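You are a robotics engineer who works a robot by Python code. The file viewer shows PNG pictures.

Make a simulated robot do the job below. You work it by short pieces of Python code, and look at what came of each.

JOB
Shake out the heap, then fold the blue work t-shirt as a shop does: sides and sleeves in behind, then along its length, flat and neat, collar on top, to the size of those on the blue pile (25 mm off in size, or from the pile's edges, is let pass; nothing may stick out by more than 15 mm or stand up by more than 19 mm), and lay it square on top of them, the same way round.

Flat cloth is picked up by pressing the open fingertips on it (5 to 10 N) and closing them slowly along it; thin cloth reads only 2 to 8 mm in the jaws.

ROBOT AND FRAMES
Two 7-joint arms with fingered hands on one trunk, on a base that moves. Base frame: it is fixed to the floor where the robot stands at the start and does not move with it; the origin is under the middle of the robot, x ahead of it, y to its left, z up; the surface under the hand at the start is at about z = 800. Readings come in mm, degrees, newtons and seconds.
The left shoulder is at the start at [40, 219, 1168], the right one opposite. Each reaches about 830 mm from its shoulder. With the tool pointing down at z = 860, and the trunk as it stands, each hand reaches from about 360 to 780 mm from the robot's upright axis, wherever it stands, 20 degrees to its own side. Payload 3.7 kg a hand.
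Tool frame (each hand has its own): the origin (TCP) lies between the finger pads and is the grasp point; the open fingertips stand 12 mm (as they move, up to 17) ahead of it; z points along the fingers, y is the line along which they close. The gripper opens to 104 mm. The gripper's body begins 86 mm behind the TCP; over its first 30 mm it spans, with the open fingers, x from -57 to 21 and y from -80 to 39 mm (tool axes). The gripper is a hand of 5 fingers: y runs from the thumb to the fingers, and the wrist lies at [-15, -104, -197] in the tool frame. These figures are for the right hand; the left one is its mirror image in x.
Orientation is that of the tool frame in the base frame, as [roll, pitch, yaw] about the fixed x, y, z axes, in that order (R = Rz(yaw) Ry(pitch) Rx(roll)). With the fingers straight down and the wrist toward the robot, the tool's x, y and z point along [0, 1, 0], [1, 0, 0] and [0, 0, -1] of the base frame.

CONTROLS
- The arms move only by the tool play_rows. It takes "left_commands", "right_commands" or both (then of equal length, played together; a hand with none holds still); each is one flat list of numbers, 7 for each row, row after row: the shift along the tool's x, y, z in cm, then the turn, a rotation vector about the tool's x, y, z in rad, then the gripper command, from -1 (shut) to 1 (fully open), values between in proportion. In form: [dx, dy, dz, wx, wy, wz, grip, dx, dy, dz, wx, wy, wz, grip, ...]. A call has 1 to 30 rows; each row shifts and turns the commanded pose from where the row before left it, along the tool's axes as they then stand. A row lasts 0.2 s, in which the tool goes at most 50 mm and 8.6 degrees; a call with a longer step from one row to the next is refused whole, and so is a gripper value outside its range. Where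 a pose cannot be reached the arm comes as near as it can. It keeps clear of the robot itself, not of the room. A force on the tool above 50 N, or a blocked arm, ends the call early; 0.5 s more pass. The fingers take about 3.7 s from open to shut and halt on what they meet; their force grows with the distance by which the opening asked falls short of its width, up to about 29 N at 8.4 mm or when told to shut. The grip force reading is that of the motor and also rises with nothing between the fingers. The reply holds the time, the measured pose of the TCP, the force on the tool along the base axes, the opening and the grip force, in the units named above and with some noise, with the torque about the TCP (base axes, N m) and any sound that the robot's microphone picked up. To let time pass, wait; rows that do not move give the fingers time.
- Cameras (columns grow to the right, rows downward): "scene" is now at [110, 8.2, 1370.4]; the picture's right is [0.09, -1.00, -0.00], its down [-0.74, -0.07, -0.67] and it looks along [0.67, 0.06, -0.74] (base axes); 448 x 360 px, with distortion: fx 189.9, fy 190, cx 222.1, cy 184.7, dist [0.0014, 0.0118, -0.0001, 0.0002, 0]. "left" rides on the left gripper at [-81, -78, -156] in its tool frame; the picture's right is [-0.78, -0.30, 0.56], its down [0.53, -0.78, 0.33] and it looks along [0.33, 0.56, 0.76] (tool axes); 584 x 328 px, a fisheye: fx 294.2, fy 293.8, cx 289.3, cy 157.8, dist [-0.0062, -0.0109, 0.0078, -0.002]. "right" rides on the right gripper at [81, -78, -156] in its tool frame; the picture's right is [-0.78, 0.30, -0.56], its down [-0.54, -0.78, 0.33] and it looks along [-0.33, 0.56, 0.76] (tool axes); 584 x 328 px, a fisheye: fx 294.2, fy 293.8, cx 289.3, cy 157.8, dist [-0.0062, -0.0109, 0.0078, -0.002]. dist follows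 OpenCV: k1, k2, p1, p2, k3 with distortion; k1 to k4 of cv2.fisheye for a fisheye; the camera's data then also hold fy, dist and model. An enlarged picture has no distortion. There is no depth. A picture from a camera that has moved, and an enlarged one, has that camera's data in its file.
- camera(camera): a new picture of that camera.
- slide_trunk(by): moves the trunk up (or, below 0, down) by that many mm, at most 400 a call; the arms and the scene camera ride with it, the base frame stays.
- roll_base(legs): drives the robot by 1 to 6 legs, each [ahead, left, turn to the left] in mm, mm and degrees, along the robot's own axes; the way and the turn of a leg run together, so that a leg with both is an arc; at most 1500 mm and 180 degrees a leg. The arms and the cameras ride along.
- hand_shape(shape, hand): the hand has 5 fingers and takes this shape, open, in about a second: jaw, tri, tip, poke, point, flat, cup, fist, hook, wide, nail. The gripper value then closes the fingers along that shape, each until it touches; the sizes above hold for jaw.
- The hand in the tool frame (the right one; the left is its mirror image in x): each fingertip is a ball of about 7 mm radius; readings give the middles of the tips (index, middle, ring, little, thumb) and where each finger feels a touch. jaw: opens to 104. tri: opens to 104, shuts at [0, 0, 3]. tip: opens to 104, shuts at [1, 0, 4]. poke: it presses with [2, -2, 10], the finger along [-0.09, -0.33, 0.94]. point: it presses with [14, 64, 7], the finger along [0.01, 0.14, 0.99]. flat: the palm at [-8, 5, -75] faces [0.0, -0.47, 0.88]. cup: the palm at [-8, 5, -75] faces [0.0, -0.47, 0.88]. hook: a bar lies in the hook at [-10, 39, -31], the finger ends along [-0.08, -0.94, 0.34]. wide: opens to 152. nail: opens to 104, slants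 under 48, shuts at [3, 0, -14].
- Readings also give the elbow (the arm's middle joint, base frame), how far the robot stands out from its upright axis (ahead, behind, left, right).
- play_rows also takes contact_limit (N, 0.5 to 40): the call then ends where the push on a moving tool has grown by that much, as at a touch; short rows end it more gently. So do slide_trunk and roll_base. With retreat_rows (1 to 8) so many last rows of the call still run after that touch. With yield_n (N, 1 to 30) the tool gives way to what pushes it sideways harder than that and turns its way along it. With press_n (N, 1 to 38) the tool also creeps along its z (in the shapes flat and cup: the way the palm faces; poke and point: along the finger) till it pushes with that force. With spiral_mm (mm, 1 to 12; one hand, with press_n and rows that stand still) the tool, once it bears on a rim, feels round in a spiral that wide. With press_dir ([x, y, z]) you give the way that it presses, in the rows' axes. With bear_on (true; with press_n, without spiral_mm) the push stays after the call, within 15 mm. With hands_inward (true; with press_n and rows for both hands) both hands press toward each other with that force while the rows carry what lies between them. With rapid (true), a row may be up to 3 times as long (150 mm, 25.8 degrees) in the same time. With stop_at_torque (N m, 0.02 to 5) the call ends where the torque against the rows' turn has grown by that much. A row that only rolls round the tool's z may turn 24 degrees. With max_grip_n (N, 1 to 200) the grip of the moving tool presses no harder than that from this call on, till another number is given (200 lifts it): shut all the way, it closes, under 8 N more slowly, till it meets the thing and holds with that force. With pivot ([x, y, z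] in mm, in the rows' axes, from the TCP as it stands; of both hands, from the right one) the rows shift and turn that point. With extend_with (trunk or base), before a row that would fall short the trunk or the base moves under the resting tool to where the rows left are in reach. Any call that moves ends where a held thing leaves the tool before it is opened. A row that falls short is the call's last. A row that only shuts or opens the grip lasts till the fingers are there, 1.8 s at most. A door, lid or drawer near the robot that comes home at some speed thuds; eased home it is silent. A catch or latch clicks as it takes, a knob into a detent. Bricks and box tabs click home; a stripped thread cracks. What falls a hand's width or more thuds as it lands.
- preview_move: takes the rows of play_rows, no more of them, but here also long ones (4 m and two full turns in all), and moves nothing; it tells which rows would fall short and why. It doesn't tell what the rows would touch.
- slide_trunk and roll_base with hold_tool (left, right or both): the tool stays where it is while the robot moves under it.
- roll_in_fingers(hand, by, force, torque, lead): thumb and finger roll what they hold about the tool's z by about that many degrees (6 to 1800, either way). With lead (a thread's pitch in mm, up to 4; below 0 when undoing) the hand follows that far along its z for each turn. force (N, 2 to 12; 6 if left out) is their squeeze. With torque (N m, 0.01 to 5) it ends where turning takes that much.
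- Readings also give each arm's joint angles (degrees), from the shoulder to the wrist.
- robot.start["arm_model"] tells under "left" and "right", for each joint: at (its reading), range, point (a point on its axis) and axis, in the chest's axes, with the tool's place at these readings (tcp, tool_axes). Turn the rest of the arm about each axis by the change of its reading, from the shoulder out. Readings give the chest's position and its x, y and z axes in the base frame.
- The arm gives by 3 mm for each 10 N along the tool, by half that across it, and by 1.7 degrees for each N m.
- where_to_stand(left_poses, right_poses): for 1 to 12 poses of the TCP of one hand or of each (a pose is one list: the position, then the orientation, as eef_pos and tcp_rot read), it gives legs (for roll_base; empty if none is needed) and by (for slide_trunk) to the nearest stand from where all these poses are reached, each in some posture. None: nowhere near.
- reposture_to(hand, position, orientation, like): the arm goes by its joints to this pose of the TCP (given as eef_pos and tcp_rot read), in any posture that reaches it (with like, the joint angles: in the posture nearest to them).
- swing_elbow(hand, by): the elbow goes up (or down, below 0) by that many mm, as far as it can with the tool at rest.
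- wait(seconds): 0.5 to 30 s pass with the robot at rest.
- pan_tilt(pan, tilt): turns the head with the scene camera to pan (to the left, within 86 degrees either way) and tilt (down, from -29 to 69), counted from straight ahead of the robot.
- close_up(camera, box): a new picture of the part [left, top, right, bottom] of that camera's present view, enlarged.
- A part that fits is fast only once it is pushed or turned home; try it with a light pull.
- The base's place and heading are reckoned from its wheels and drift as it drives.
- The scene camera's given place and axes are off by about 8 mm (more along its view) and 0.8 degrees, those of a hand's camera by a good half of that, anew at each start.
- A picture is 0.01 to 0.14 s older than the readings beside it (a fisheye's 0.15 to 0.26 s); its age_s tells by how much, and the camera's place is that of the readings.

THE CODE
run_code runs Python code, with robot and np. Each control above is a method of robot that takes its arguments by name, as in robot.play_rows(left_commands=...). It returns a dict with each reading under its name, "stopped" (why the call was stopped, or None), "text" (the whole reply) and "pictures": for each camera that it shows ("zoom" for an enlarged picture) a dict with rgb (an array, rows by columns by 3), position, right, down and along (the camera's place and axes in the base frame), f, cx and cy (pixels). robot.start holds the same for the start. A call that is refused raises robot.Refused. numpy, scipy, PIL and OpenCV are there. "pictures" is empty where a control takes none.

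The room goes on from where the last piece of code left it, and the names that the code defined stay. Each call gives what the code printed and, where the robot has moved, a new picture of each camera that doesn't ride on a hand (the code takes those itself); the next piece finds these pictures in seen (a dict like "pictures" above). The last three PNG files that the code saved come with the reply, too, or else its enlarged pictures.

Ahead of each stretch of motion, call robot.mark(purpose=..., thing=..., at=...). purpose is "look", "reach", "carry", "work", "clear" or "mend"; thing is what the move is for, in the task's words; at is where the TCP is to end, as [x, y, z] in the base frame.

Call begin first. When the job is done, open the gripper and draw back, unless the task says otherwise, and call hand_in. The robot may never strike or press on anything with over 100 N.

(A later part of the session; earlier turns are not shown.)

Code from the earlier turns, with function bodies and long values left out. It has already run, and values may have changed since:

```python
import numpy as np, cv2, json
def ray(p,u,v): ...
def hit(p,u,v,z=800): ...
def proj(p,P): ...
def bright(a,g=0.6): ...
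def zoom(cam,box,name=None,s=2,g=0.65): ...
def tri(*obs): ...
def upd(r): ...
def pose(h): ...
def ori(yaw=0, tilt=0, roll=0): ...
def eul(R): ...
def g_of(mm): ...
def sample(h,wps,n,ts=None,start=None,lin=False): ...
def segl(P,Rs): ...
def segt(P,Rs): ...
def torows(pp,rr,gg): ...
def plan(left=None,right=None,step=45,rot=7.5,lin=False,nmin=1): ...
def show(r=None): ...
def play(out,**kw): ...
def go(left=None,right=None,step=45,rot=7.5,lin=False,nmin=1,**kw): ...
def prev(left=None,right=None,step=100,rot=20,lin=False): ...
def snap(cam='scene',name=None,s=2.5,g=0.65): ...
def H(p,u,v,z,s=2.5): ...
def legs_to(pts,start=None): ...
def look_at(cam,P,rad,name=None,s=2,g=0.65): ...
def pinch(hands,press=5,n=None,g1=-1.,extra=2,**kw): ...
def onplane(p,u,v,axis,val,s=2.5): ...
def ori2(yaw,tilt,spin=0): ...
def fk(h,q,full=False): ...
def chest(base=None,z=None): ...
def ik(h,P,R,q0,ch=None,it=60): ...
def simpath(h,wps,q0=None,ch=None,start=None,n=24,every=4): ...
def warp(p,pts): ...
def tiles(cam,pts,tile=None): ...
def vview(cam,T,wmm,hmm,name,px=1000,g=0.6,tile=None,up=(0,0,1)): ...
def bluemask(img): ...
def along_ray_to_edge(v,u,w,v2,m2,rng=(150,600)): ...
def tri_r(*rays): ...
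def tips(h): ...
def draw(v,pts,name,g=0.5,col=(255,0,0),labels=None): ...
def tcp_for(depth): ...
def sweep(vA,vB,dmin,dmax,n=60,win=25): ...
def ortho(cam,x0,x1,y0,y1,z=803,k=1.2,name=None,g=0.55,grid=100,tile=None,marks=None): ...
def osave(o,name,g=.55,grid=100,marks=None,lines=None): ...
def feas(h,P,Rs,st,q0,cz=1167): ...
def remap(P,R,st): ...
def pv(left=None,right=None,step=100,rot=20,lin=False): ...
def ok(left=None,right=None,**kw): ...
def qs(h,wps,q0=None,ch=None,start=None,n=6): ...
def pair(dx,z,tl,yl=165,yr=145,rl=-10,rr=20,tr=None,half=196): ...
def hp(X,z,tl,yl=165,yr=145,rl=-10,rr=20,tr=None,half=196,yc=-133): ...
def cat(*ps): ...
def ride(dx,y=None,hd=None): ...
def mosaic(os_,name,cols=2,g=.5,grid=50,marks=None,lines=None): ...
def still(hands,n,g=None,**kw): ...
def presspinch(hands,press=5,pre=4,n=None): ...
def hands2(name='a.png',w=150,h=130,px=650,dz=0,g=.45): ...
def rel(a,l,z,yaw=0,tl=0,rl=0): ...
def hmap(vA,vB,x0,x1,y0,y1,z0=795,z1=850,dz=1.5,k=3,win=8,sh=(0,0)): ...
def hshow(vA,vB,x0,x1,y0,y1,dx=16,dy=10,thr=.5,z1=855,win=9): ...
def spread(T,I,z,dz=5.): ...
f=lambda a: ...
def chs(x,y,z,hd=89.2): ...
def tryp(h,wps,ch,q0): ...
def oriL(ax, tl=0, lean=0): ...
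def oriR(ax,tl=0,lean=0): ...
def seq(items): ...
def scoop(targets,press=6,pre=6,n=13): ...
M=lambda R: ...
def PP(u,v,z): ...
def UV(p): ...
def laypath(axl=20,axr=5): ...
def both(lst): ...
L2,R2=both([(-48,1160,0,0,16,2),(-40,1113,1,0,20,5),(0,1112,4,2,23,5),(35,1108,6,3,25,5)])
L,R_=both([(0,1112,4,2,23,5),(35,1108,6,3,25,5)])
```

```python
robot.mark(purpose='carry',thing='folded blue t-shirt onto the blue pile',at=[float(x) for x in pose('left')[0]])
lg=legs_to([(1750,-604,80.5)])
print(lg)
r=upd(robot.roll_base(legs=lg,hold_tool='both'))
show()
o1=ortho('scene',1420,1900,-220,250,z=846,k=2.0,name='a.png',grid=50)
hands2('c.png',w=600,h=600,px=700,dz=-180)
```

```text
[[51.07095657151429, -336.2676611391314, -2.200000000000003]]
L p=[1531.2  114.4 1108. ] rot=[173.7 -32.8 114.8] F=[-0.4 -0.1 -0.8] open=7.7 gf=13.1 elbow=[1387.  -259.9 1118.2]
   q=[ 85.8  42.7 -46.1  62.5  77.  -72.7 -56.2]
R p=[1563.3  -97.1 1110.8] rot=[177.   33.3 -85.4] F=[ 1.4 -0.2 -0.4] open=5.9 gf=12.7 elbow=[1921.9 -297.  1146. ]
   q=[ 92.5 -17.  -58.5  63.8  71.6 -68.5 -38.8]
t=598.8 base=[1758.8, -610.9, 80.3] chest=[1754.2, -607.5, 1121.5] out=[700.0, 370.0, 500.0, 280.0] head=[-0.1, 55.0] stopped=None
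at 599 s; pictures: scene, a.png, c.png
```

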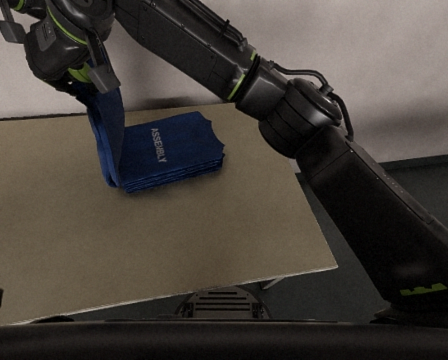

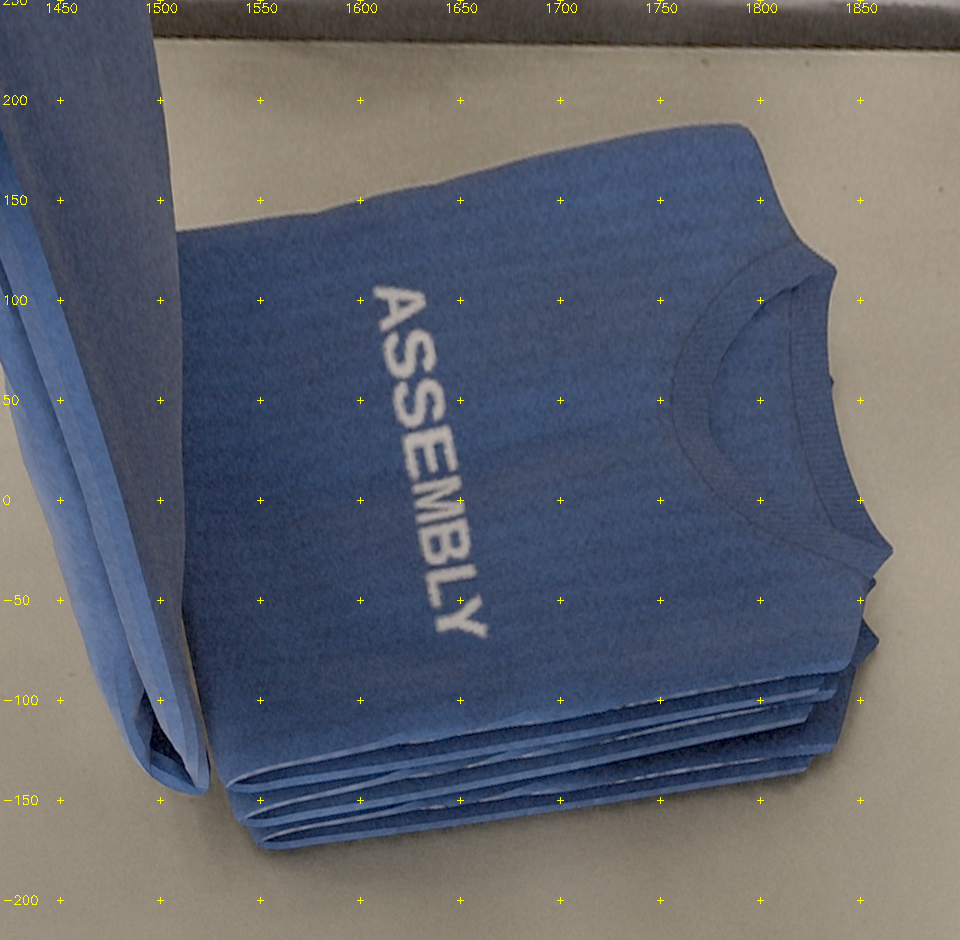

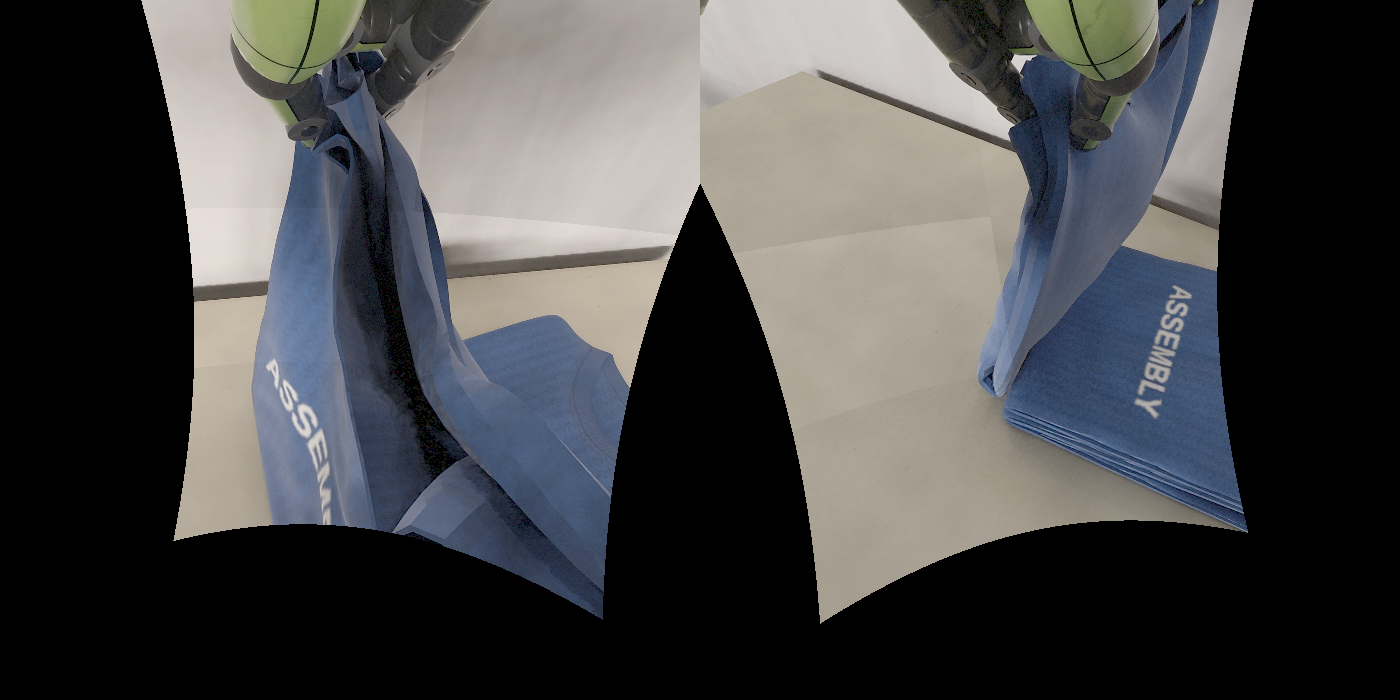

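```python
pileRef=o1
PO=np.array([1508,1,0.])
VL,VR=110,-104
L,R_=both([(100,1088,2,5,25,6),(160,1037,-2,8,25,7),(208,972,-6,11,25,8),(245,912,-9,14,25,8)])
if ok(left=L,right=R_):
    robot.mark(purpose='carry',thing='folded blue t-shirt onto the blue pile',at=[float(x) for x in L[-1][0]])
    go(left=L,right=R_,step=16,rot=3)
    show()
    o1=ortho('scene',1420,1900,-220,250,z=855,k=2.0,name='a.png',grid=50)
    hands2('c.png',w=420,h=330,px=700,dz=-40)
    snap('scene','b.png')
```

```text
every row is in reach
L p=[1733.1  155.3  912.6] rot=[-170.7  -33.2  114.8] F=[-0.9 -0.7 -0.5] open=7.9 gf=13.2 elbow=[1560.1 -220.9 1070.9]
   q=[ 78.8  10.6 -61.8  40.3  50.1 -57.1 -35.8]
R p=[1767.6  -57.5  915.7] rot=[166.2  32.8 -81.9] F=[0.6 0.2 0.1] open=5.9 gf=13.2 elbow=[2111.9 -339.  1018.8]
   q=[ 68.8  18.8 -66.7  78.5 100.  -51.8 -79.4]
t=604.2 base=[1758.7, -610.9, 80.3] chest=[1756.7, -607.5, 1121.9] out=[780.0, 370.0, 340.0, 380.0] head=[-0.1, 55.0] stopped=None
at 606 s; pictures: scene, a.png, c.png, b.png
```

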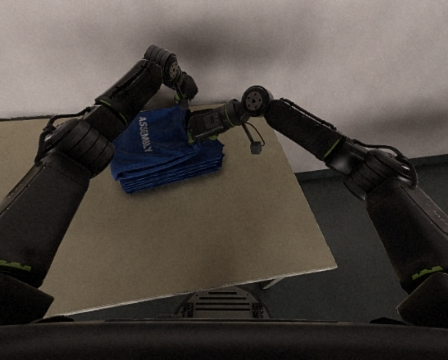

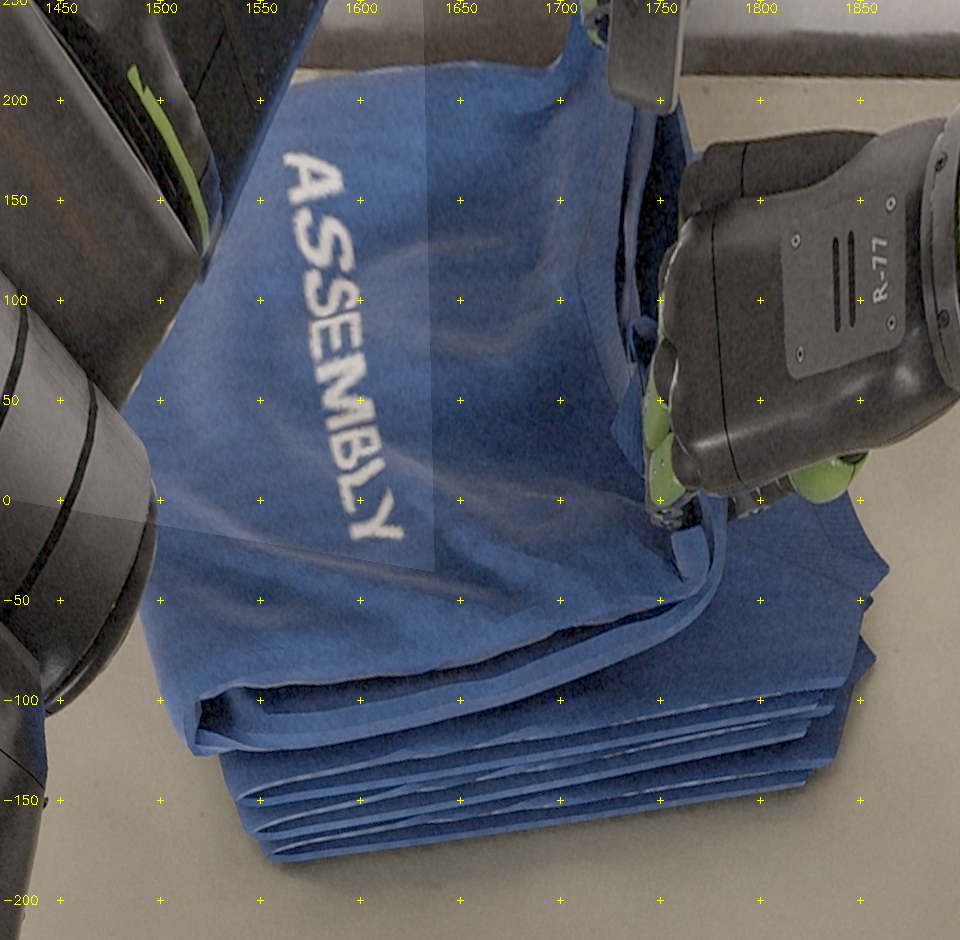

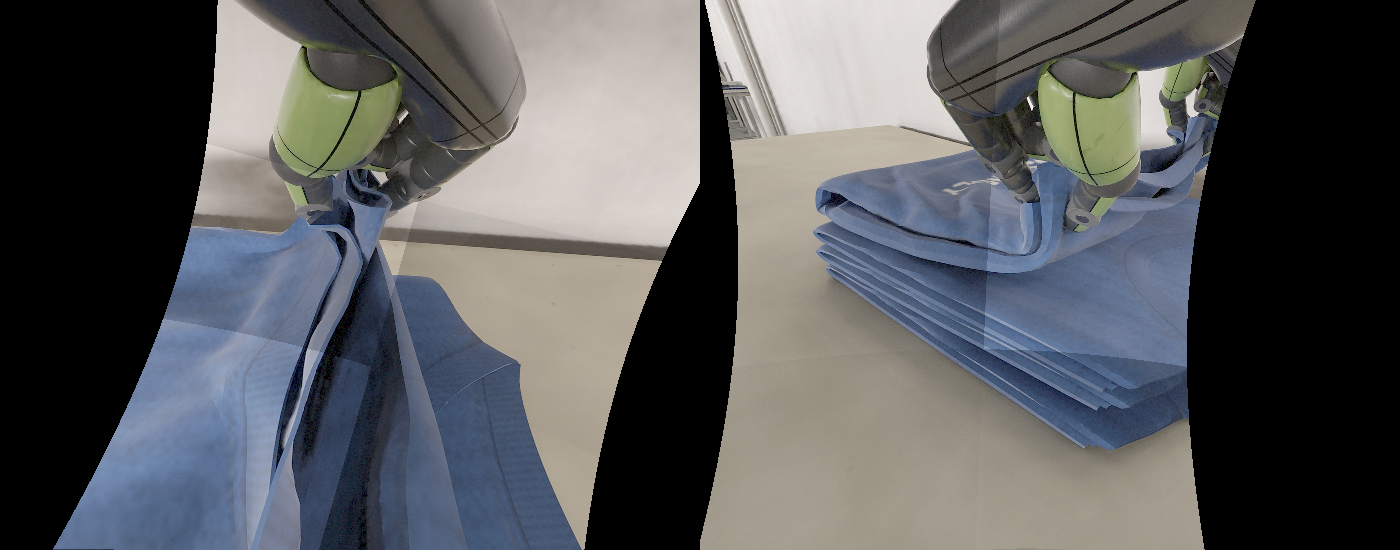

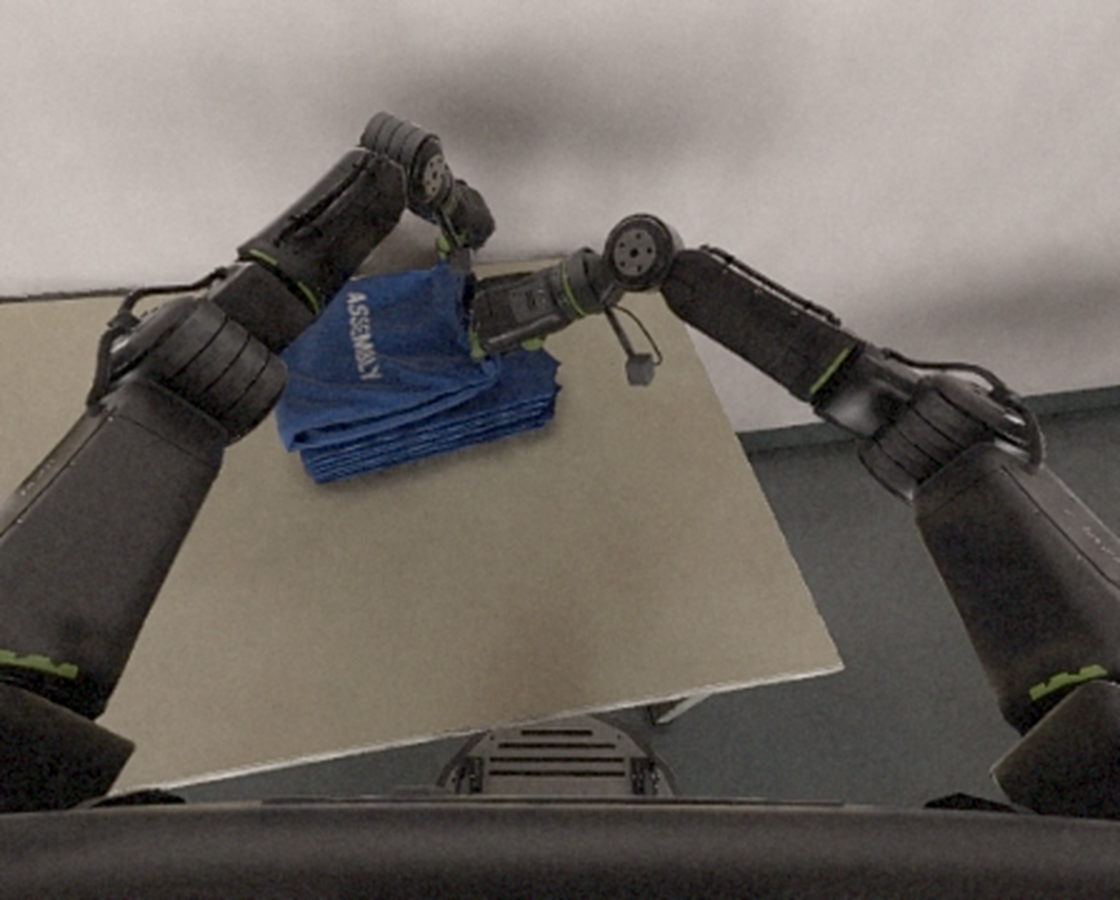

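```python
vS=ortho('scene',1440,1900,-200,280,z=855,k=2.0,grid=50)
vL=ortho('left',1440,1900,-200,280,z=860,k=2.0,name='a.png',grid=50)
vR=ortho('right',1440,1900,-200,280,z=860,k=2.0,name='b.png',grid=50)
vview('right',PP(110,-125,850),330,130,'c.png',px=1300)
print(vS.keys())
for c in ['scene','left','right']:
    print(c,robot.camera(camera=c)['pictures'][c]['position'])
```

```text
dict_keys(['rgb', 'x0', 'y1', 'k', 'z', 'cam'])
scene [1773.6 -510.  1313.5]
left [1752.9  -10.9 1007.3]
right [1898.6 -180.3  983.4]
at 606 s; pictures: a.png, b.png, c.png
```

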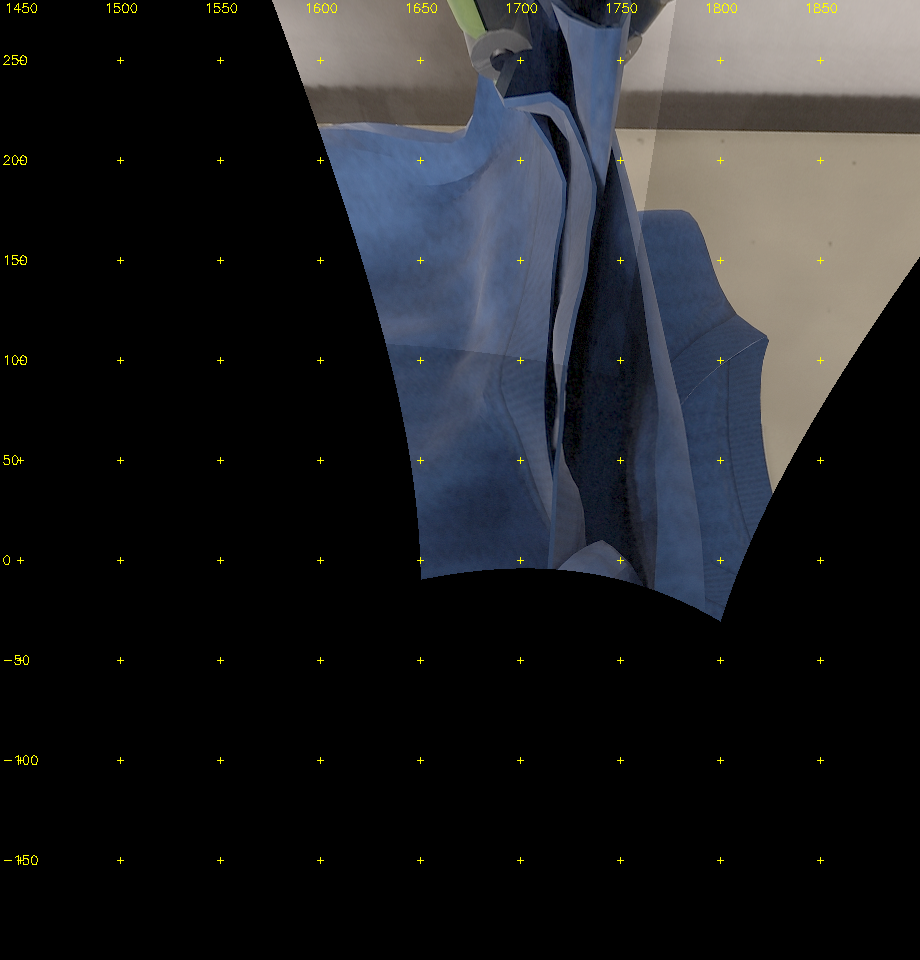

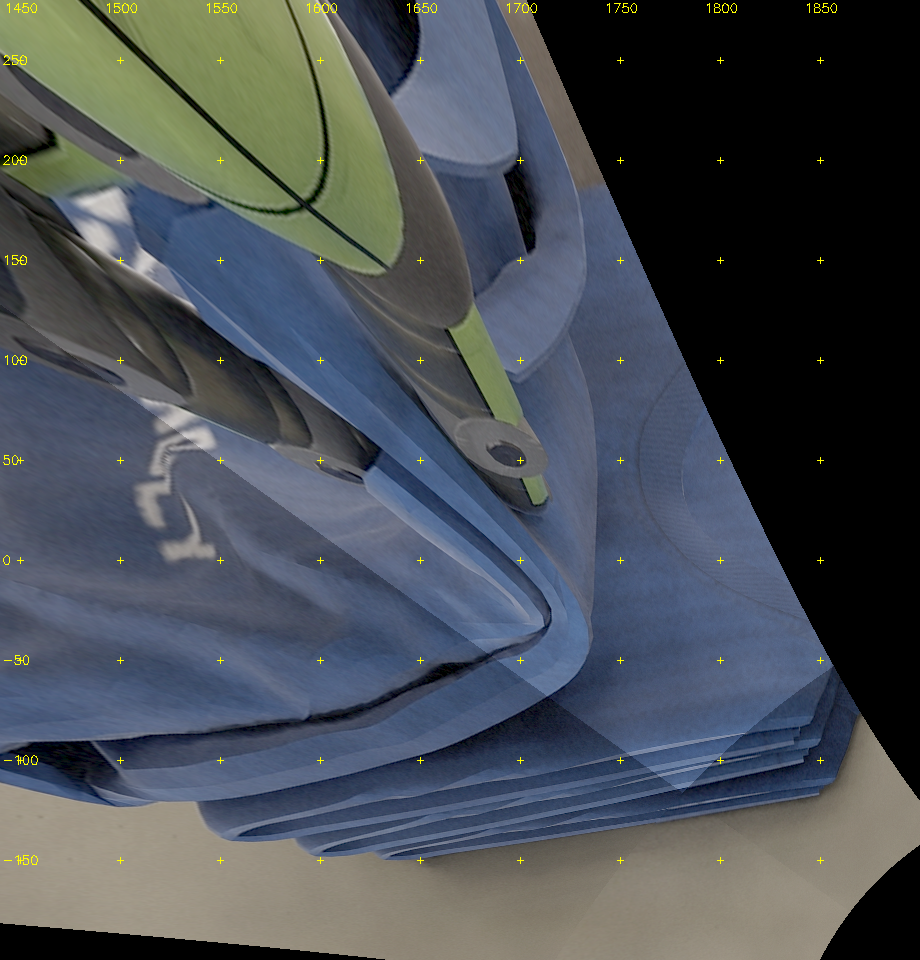

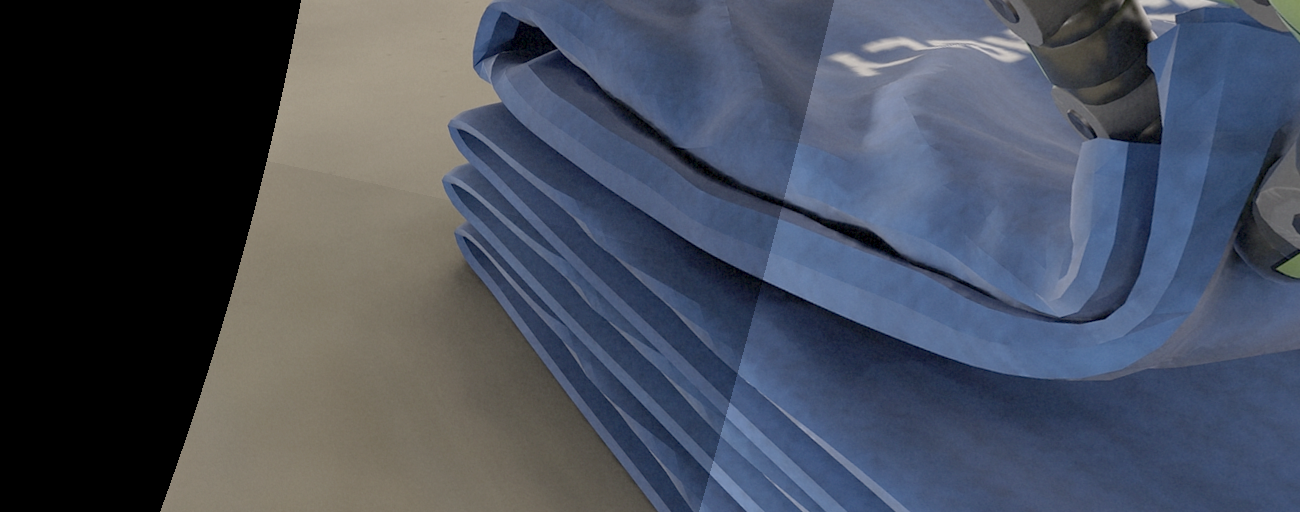

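```python
VL,VR=106,-108
L,R_=both([(265,888,-11,16,25,9),(280,875,-12,18,25,9)])
if ok(left=L,right=R_):
    robot.mark(purpose='carry',thing='folded blue t-shirt onto the blue pile',at=[float(x) for x in L[-1][0]])
    go(left=L,right=R_,step=8,rot=2)
    show()
    print(UV(pose('left')[0]),UV(pose('right')[0]))
    o1=ortho('scene',1420,1900,-220,250,z=860,k=2.0,name='a.png',grid=50)
    hands2('c.png',w=300,h=230,px=700,dz=-10)
    vview('right',PP(110,-125,860),330,170,'b.png',px=1300)
```

```text
every row is in reach
L p=[1766.9  157.5  876.4] rot=[-168.3  -33.1  115.2] F=[-2.6 -1.7  2.2] open=7.9 gf=25.9 elbow=[1631.  -231.  1078.9]
   q=[ 80.4  -2.5 -62.   18.3  49.4 -49.7 -40.1]
R p=[1798.4  -55.3  881.1] rot=[161.5  33.4 -81.1] F=[-1.9 -0.7  5.6] open=6.1 gf=27.9 elbow=[2117. -355.  989.]
   q=[ 62.2  20.2 -61.4  72.5 107.6 -56.  -95.5]
t=607.7 base=[1758.6, -610.9, 80.3] chest=[1756.7, -608.8, 1122.1] out=[790.0, 370.0, 280.0, 390.0] head=[-0.1, 55.0] stopped=None
[283.3 106.2] [ 275.1 -108.8]
at 611 s; pictures: scene, a.png, c.png, b.png
```

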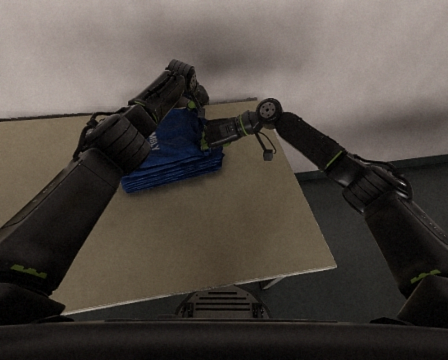

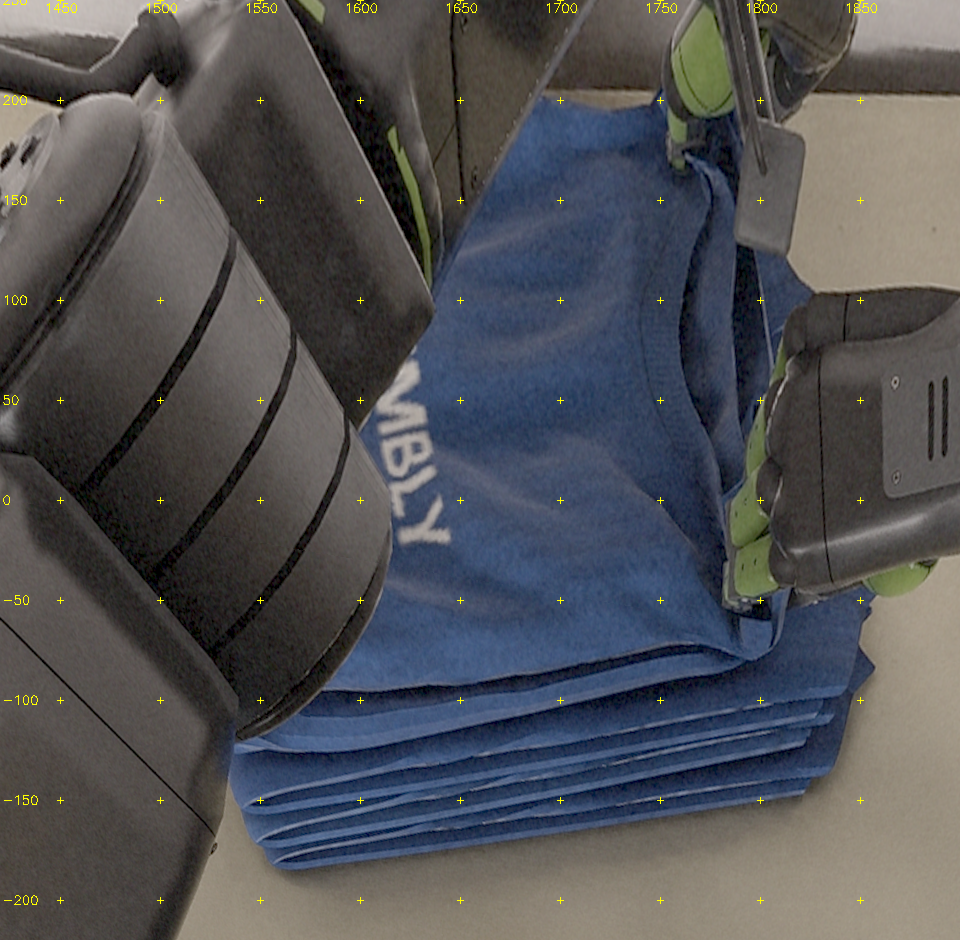

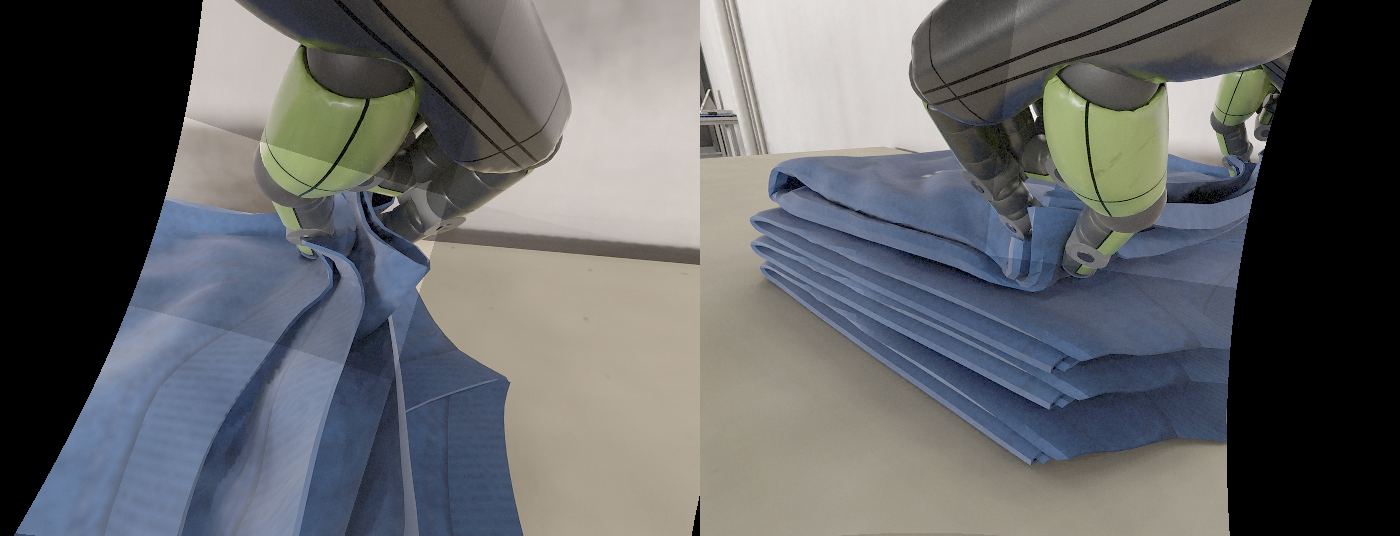

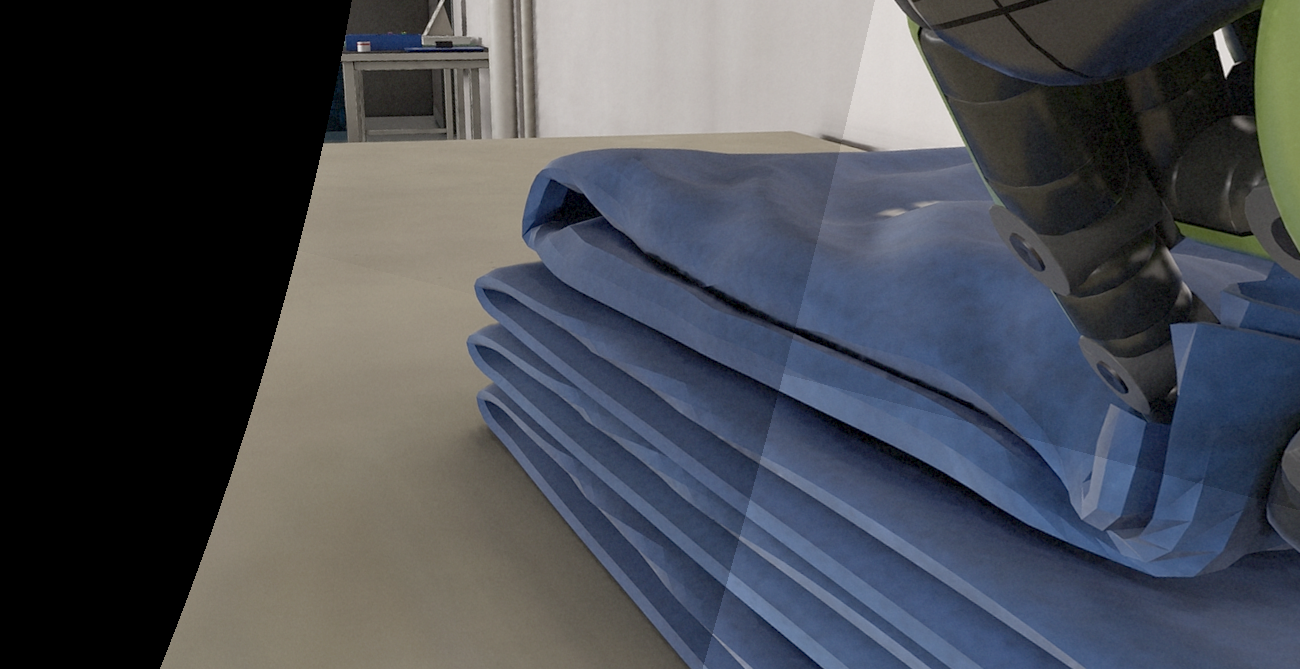

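```python
L=[(PP(286,103,879),oriL(25,-11,33),-1),(PP(303,101,881),oriL(25,-5,33),g_of(40))]
R_=[(PP(279,-113,885),oriR(9,18,33),-1),(PP(295,-114,886),oriR(9,12,33),g_of(40))]
if ok(left=L,right=R_):
    robot.mark(purpose='clear',thing='folded blue t-shirt on the blue pile',at=[float(x) for x in L[-1][0]])
    go(left=L[:1],right=R_[:1],step=6,rot=2)
    go(left=L[1:],right=R_[1:],nmin=7)
    show()
    print(UV(pose('left')[0]),UV(pose('right')[0]))
    o1=ortho('scene',1420,1900,-220,250,z=865,k=2.0,name='a.png',grid=50)
    hands2('c.png',w=260,h=200,px=700,dz=-10)
```

```text
every row is in reach
L p=[1787.1  155.   880.9] rot=[-174.8  -33.   114.9] F=[-0.7 -0.3 -0.4] open=39.1 gf=0.0 elbow=[1598.2 -225.9 1065.1]
   q=[ 78.    3.6 -65.7  31.5  53.5 -47.8 -36.3]
R p=[1819.9  -56.4  884.8] rot=[168.1  33.  -81.1] F=[ 1.1 -0.5  0.5] open=38.9 gf=0.0 elbow=[2137.  -358.2 1007.1]
   q=[ 65.5  24.2 -65.8  78.3 102.4 -53.3 -86.9]
t=614.4 base=[1758.6, -610.9, 80.3] chest=[1757.5, -607.6, 1122.4] out=[800.0, 370.0, 300.0, 410.0] head=[-0.1, 55.0] stopped=None
[302.7 100. ] [ 296.  -113.8]
at 615 s; pictures: scene, a.png, c.png
```

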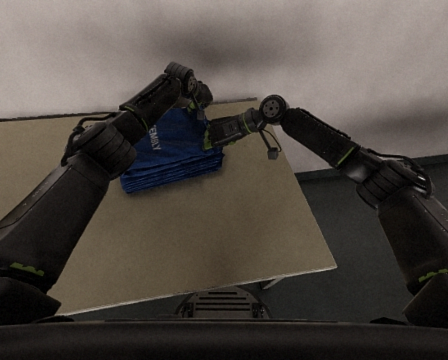

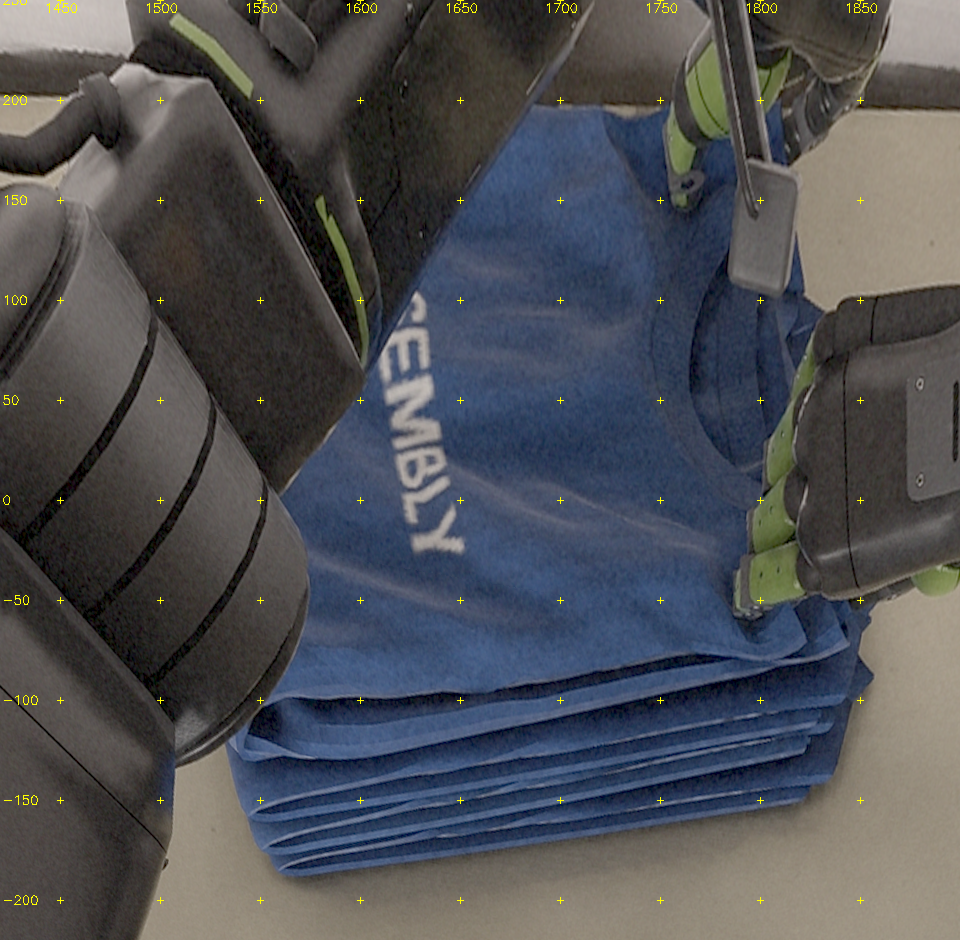

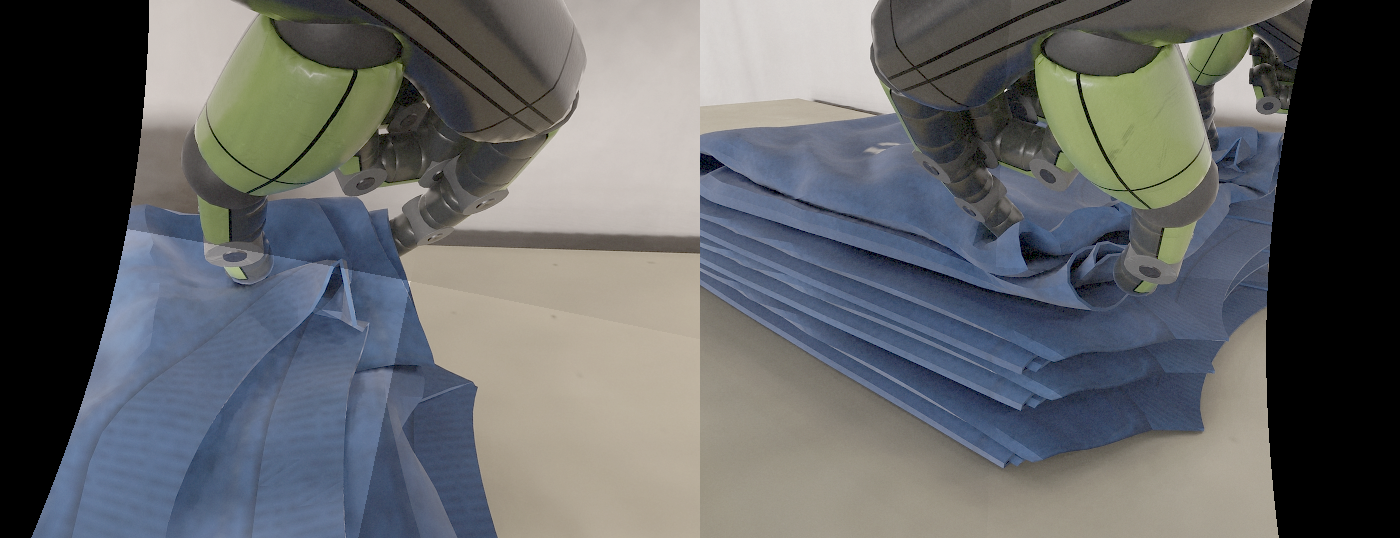

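```python
hands2('a.png',w=130,h=100,px=700,dz=-10)
print([ (UV(t),t[2].round(1)) for t in tips('left')[[0,4]]],[ (UV(t),t[2].round(1)) for t in tips('right')[[0,4]]])
vS=ortho('scene',1720,1900,-120,220,z=868,k=3.5,name='b.png',grid=25)
vL=ortho('left',1700,1880,0,220,z=868,k=4,name='c.png',grid=25)
```

```text
[(array([327.6, 109.3]), np.float64(875.5)), (array([276.3,  93.9]), np.float64(880.0))] [(array([ 268.7, -114.2]), np.float64(886.3)), (array([ 322.8, -110.5]), np.float64(877.4))]
at 615 s; pictures: a.png, b.png, c.png
```

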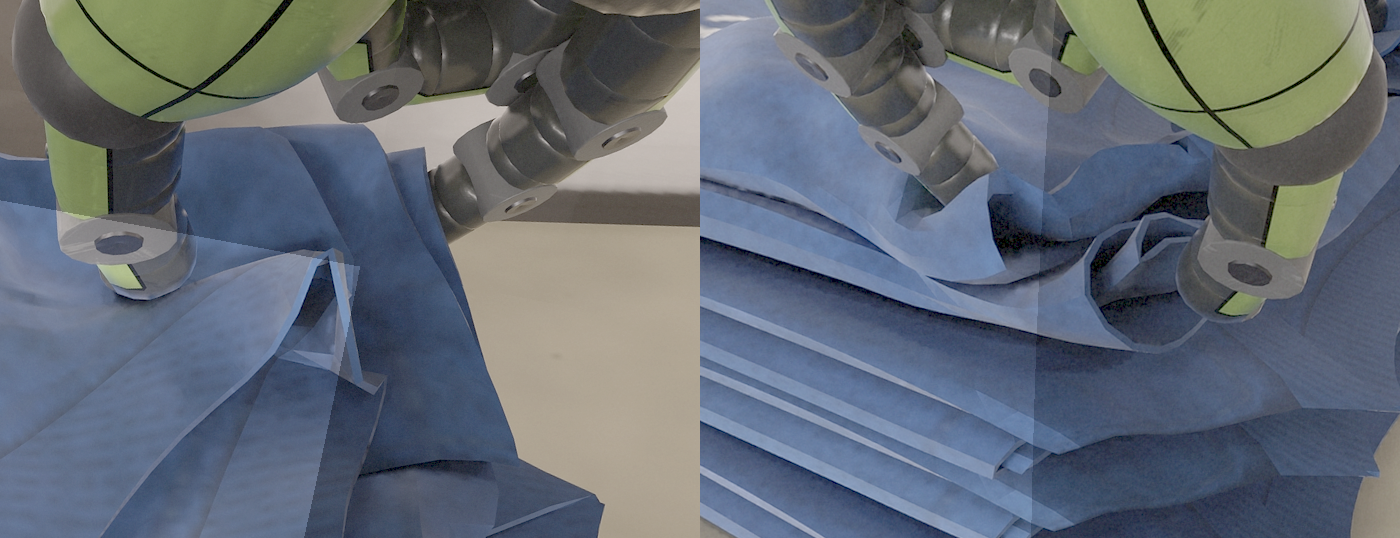

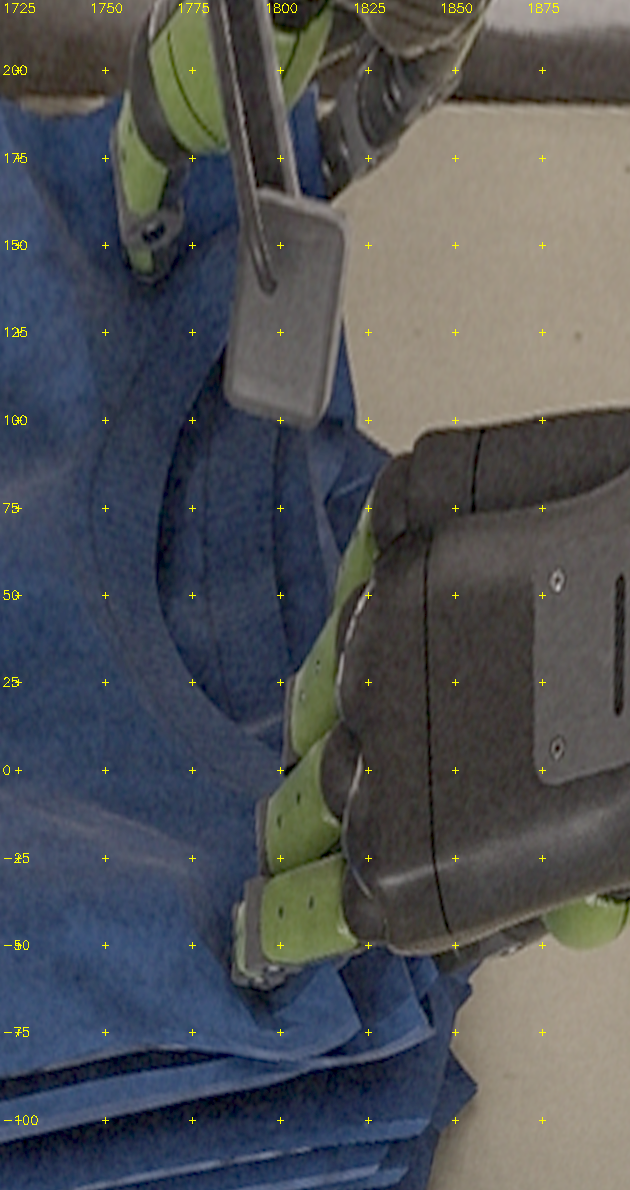

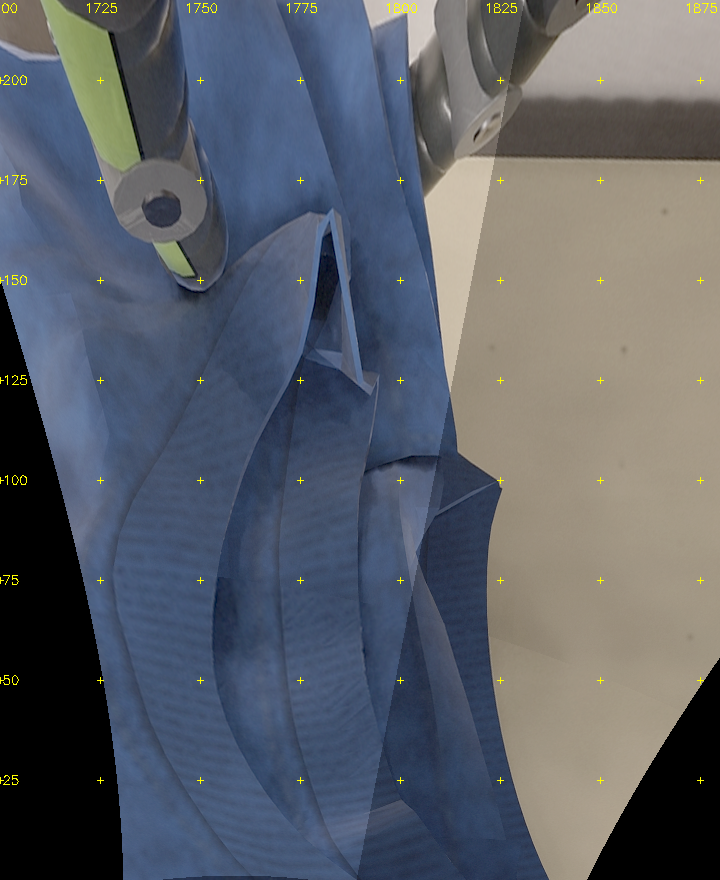

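```python
def tcp_for(h,digit,P,R,w):
    # TCP such that the given digit's tip centre is at P, opening w
    y=(w/2+8)*(1 if digit=='index' else -1); zt=3.7 if digit=='index' else 2.6
    return np.array(P)-R.as_matrix()@np.array([0,y,zt])
L=[];R_=[]
for (ul,zl,tl),(ur,zr,tr) in [((300,879,3),(293,880,4)),((335,877,14),(335,877,-6))]:
    Rl=oriL(25,tl,33); Rr=oriR(9,tr,33)
    L.append((tcp_for('left','thumb',PP(ul,92,zl),Rl,40),Rl,g_of(40)))
    R_.append((tcp_for('right','index',PP(ur,-115,zr),Rr,40),Rr,g_of(40)))
print([l[0].round(0) for l in L],[l[0].round(0) for l in R_])
if ok(left=L,right=R_):
    robot.mark(purpose='work',thing='collar end of the folded blue t-shirt',at=[float(x) for x in L[-1][0]])
    go(left=L,right=R_,step=8,rot=2.5)
    show()
    o1=ortho('scene',1420,1900,-220,250,z=865,k=2.0,name='a.png',grid=50)
    hands2('c.png',w=260,h=200,px=700,dz=-10)
```

```text
[array([1812.,  156.,  882.]), array([1847.,  160.,  885.])] [array([1845.,  -55.,  881.]), array([1886.,  -50.,  883.])]
every row is in reach
L p=[1846.3  159.8  884.5] rot=[165.6 -33.2 115.1] F=[-0.8  0.1 -0.3] open=39.1 gf=0.1 elbow=[1597.1 -232.1 1039. ]
   q=[ 72.7   3.4 -56.4  32.3  66.6 -33.5 -55.2]
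R p=[1886.8  -49.4  882. ] rot=[-173.9   33.3  -80.9] F=[ 1.  -0.5  0.3] open=40.4 gf=0.0 elbow=[2167.  -367.  1039.1]
   q=[ 71.4  30.5 -72.6  86.4  85.2 -53.6 -69. ]
t=617.8 base=[1758.7, -610.9, 80.3] chest=[1757.9, -607.5, 1122.4] out=[800.0, 370.0, 300.0, 440.0] head=[-0.1, 55.0] stopped=None
at 618 s; pictures: scene, a.png, c.png
```

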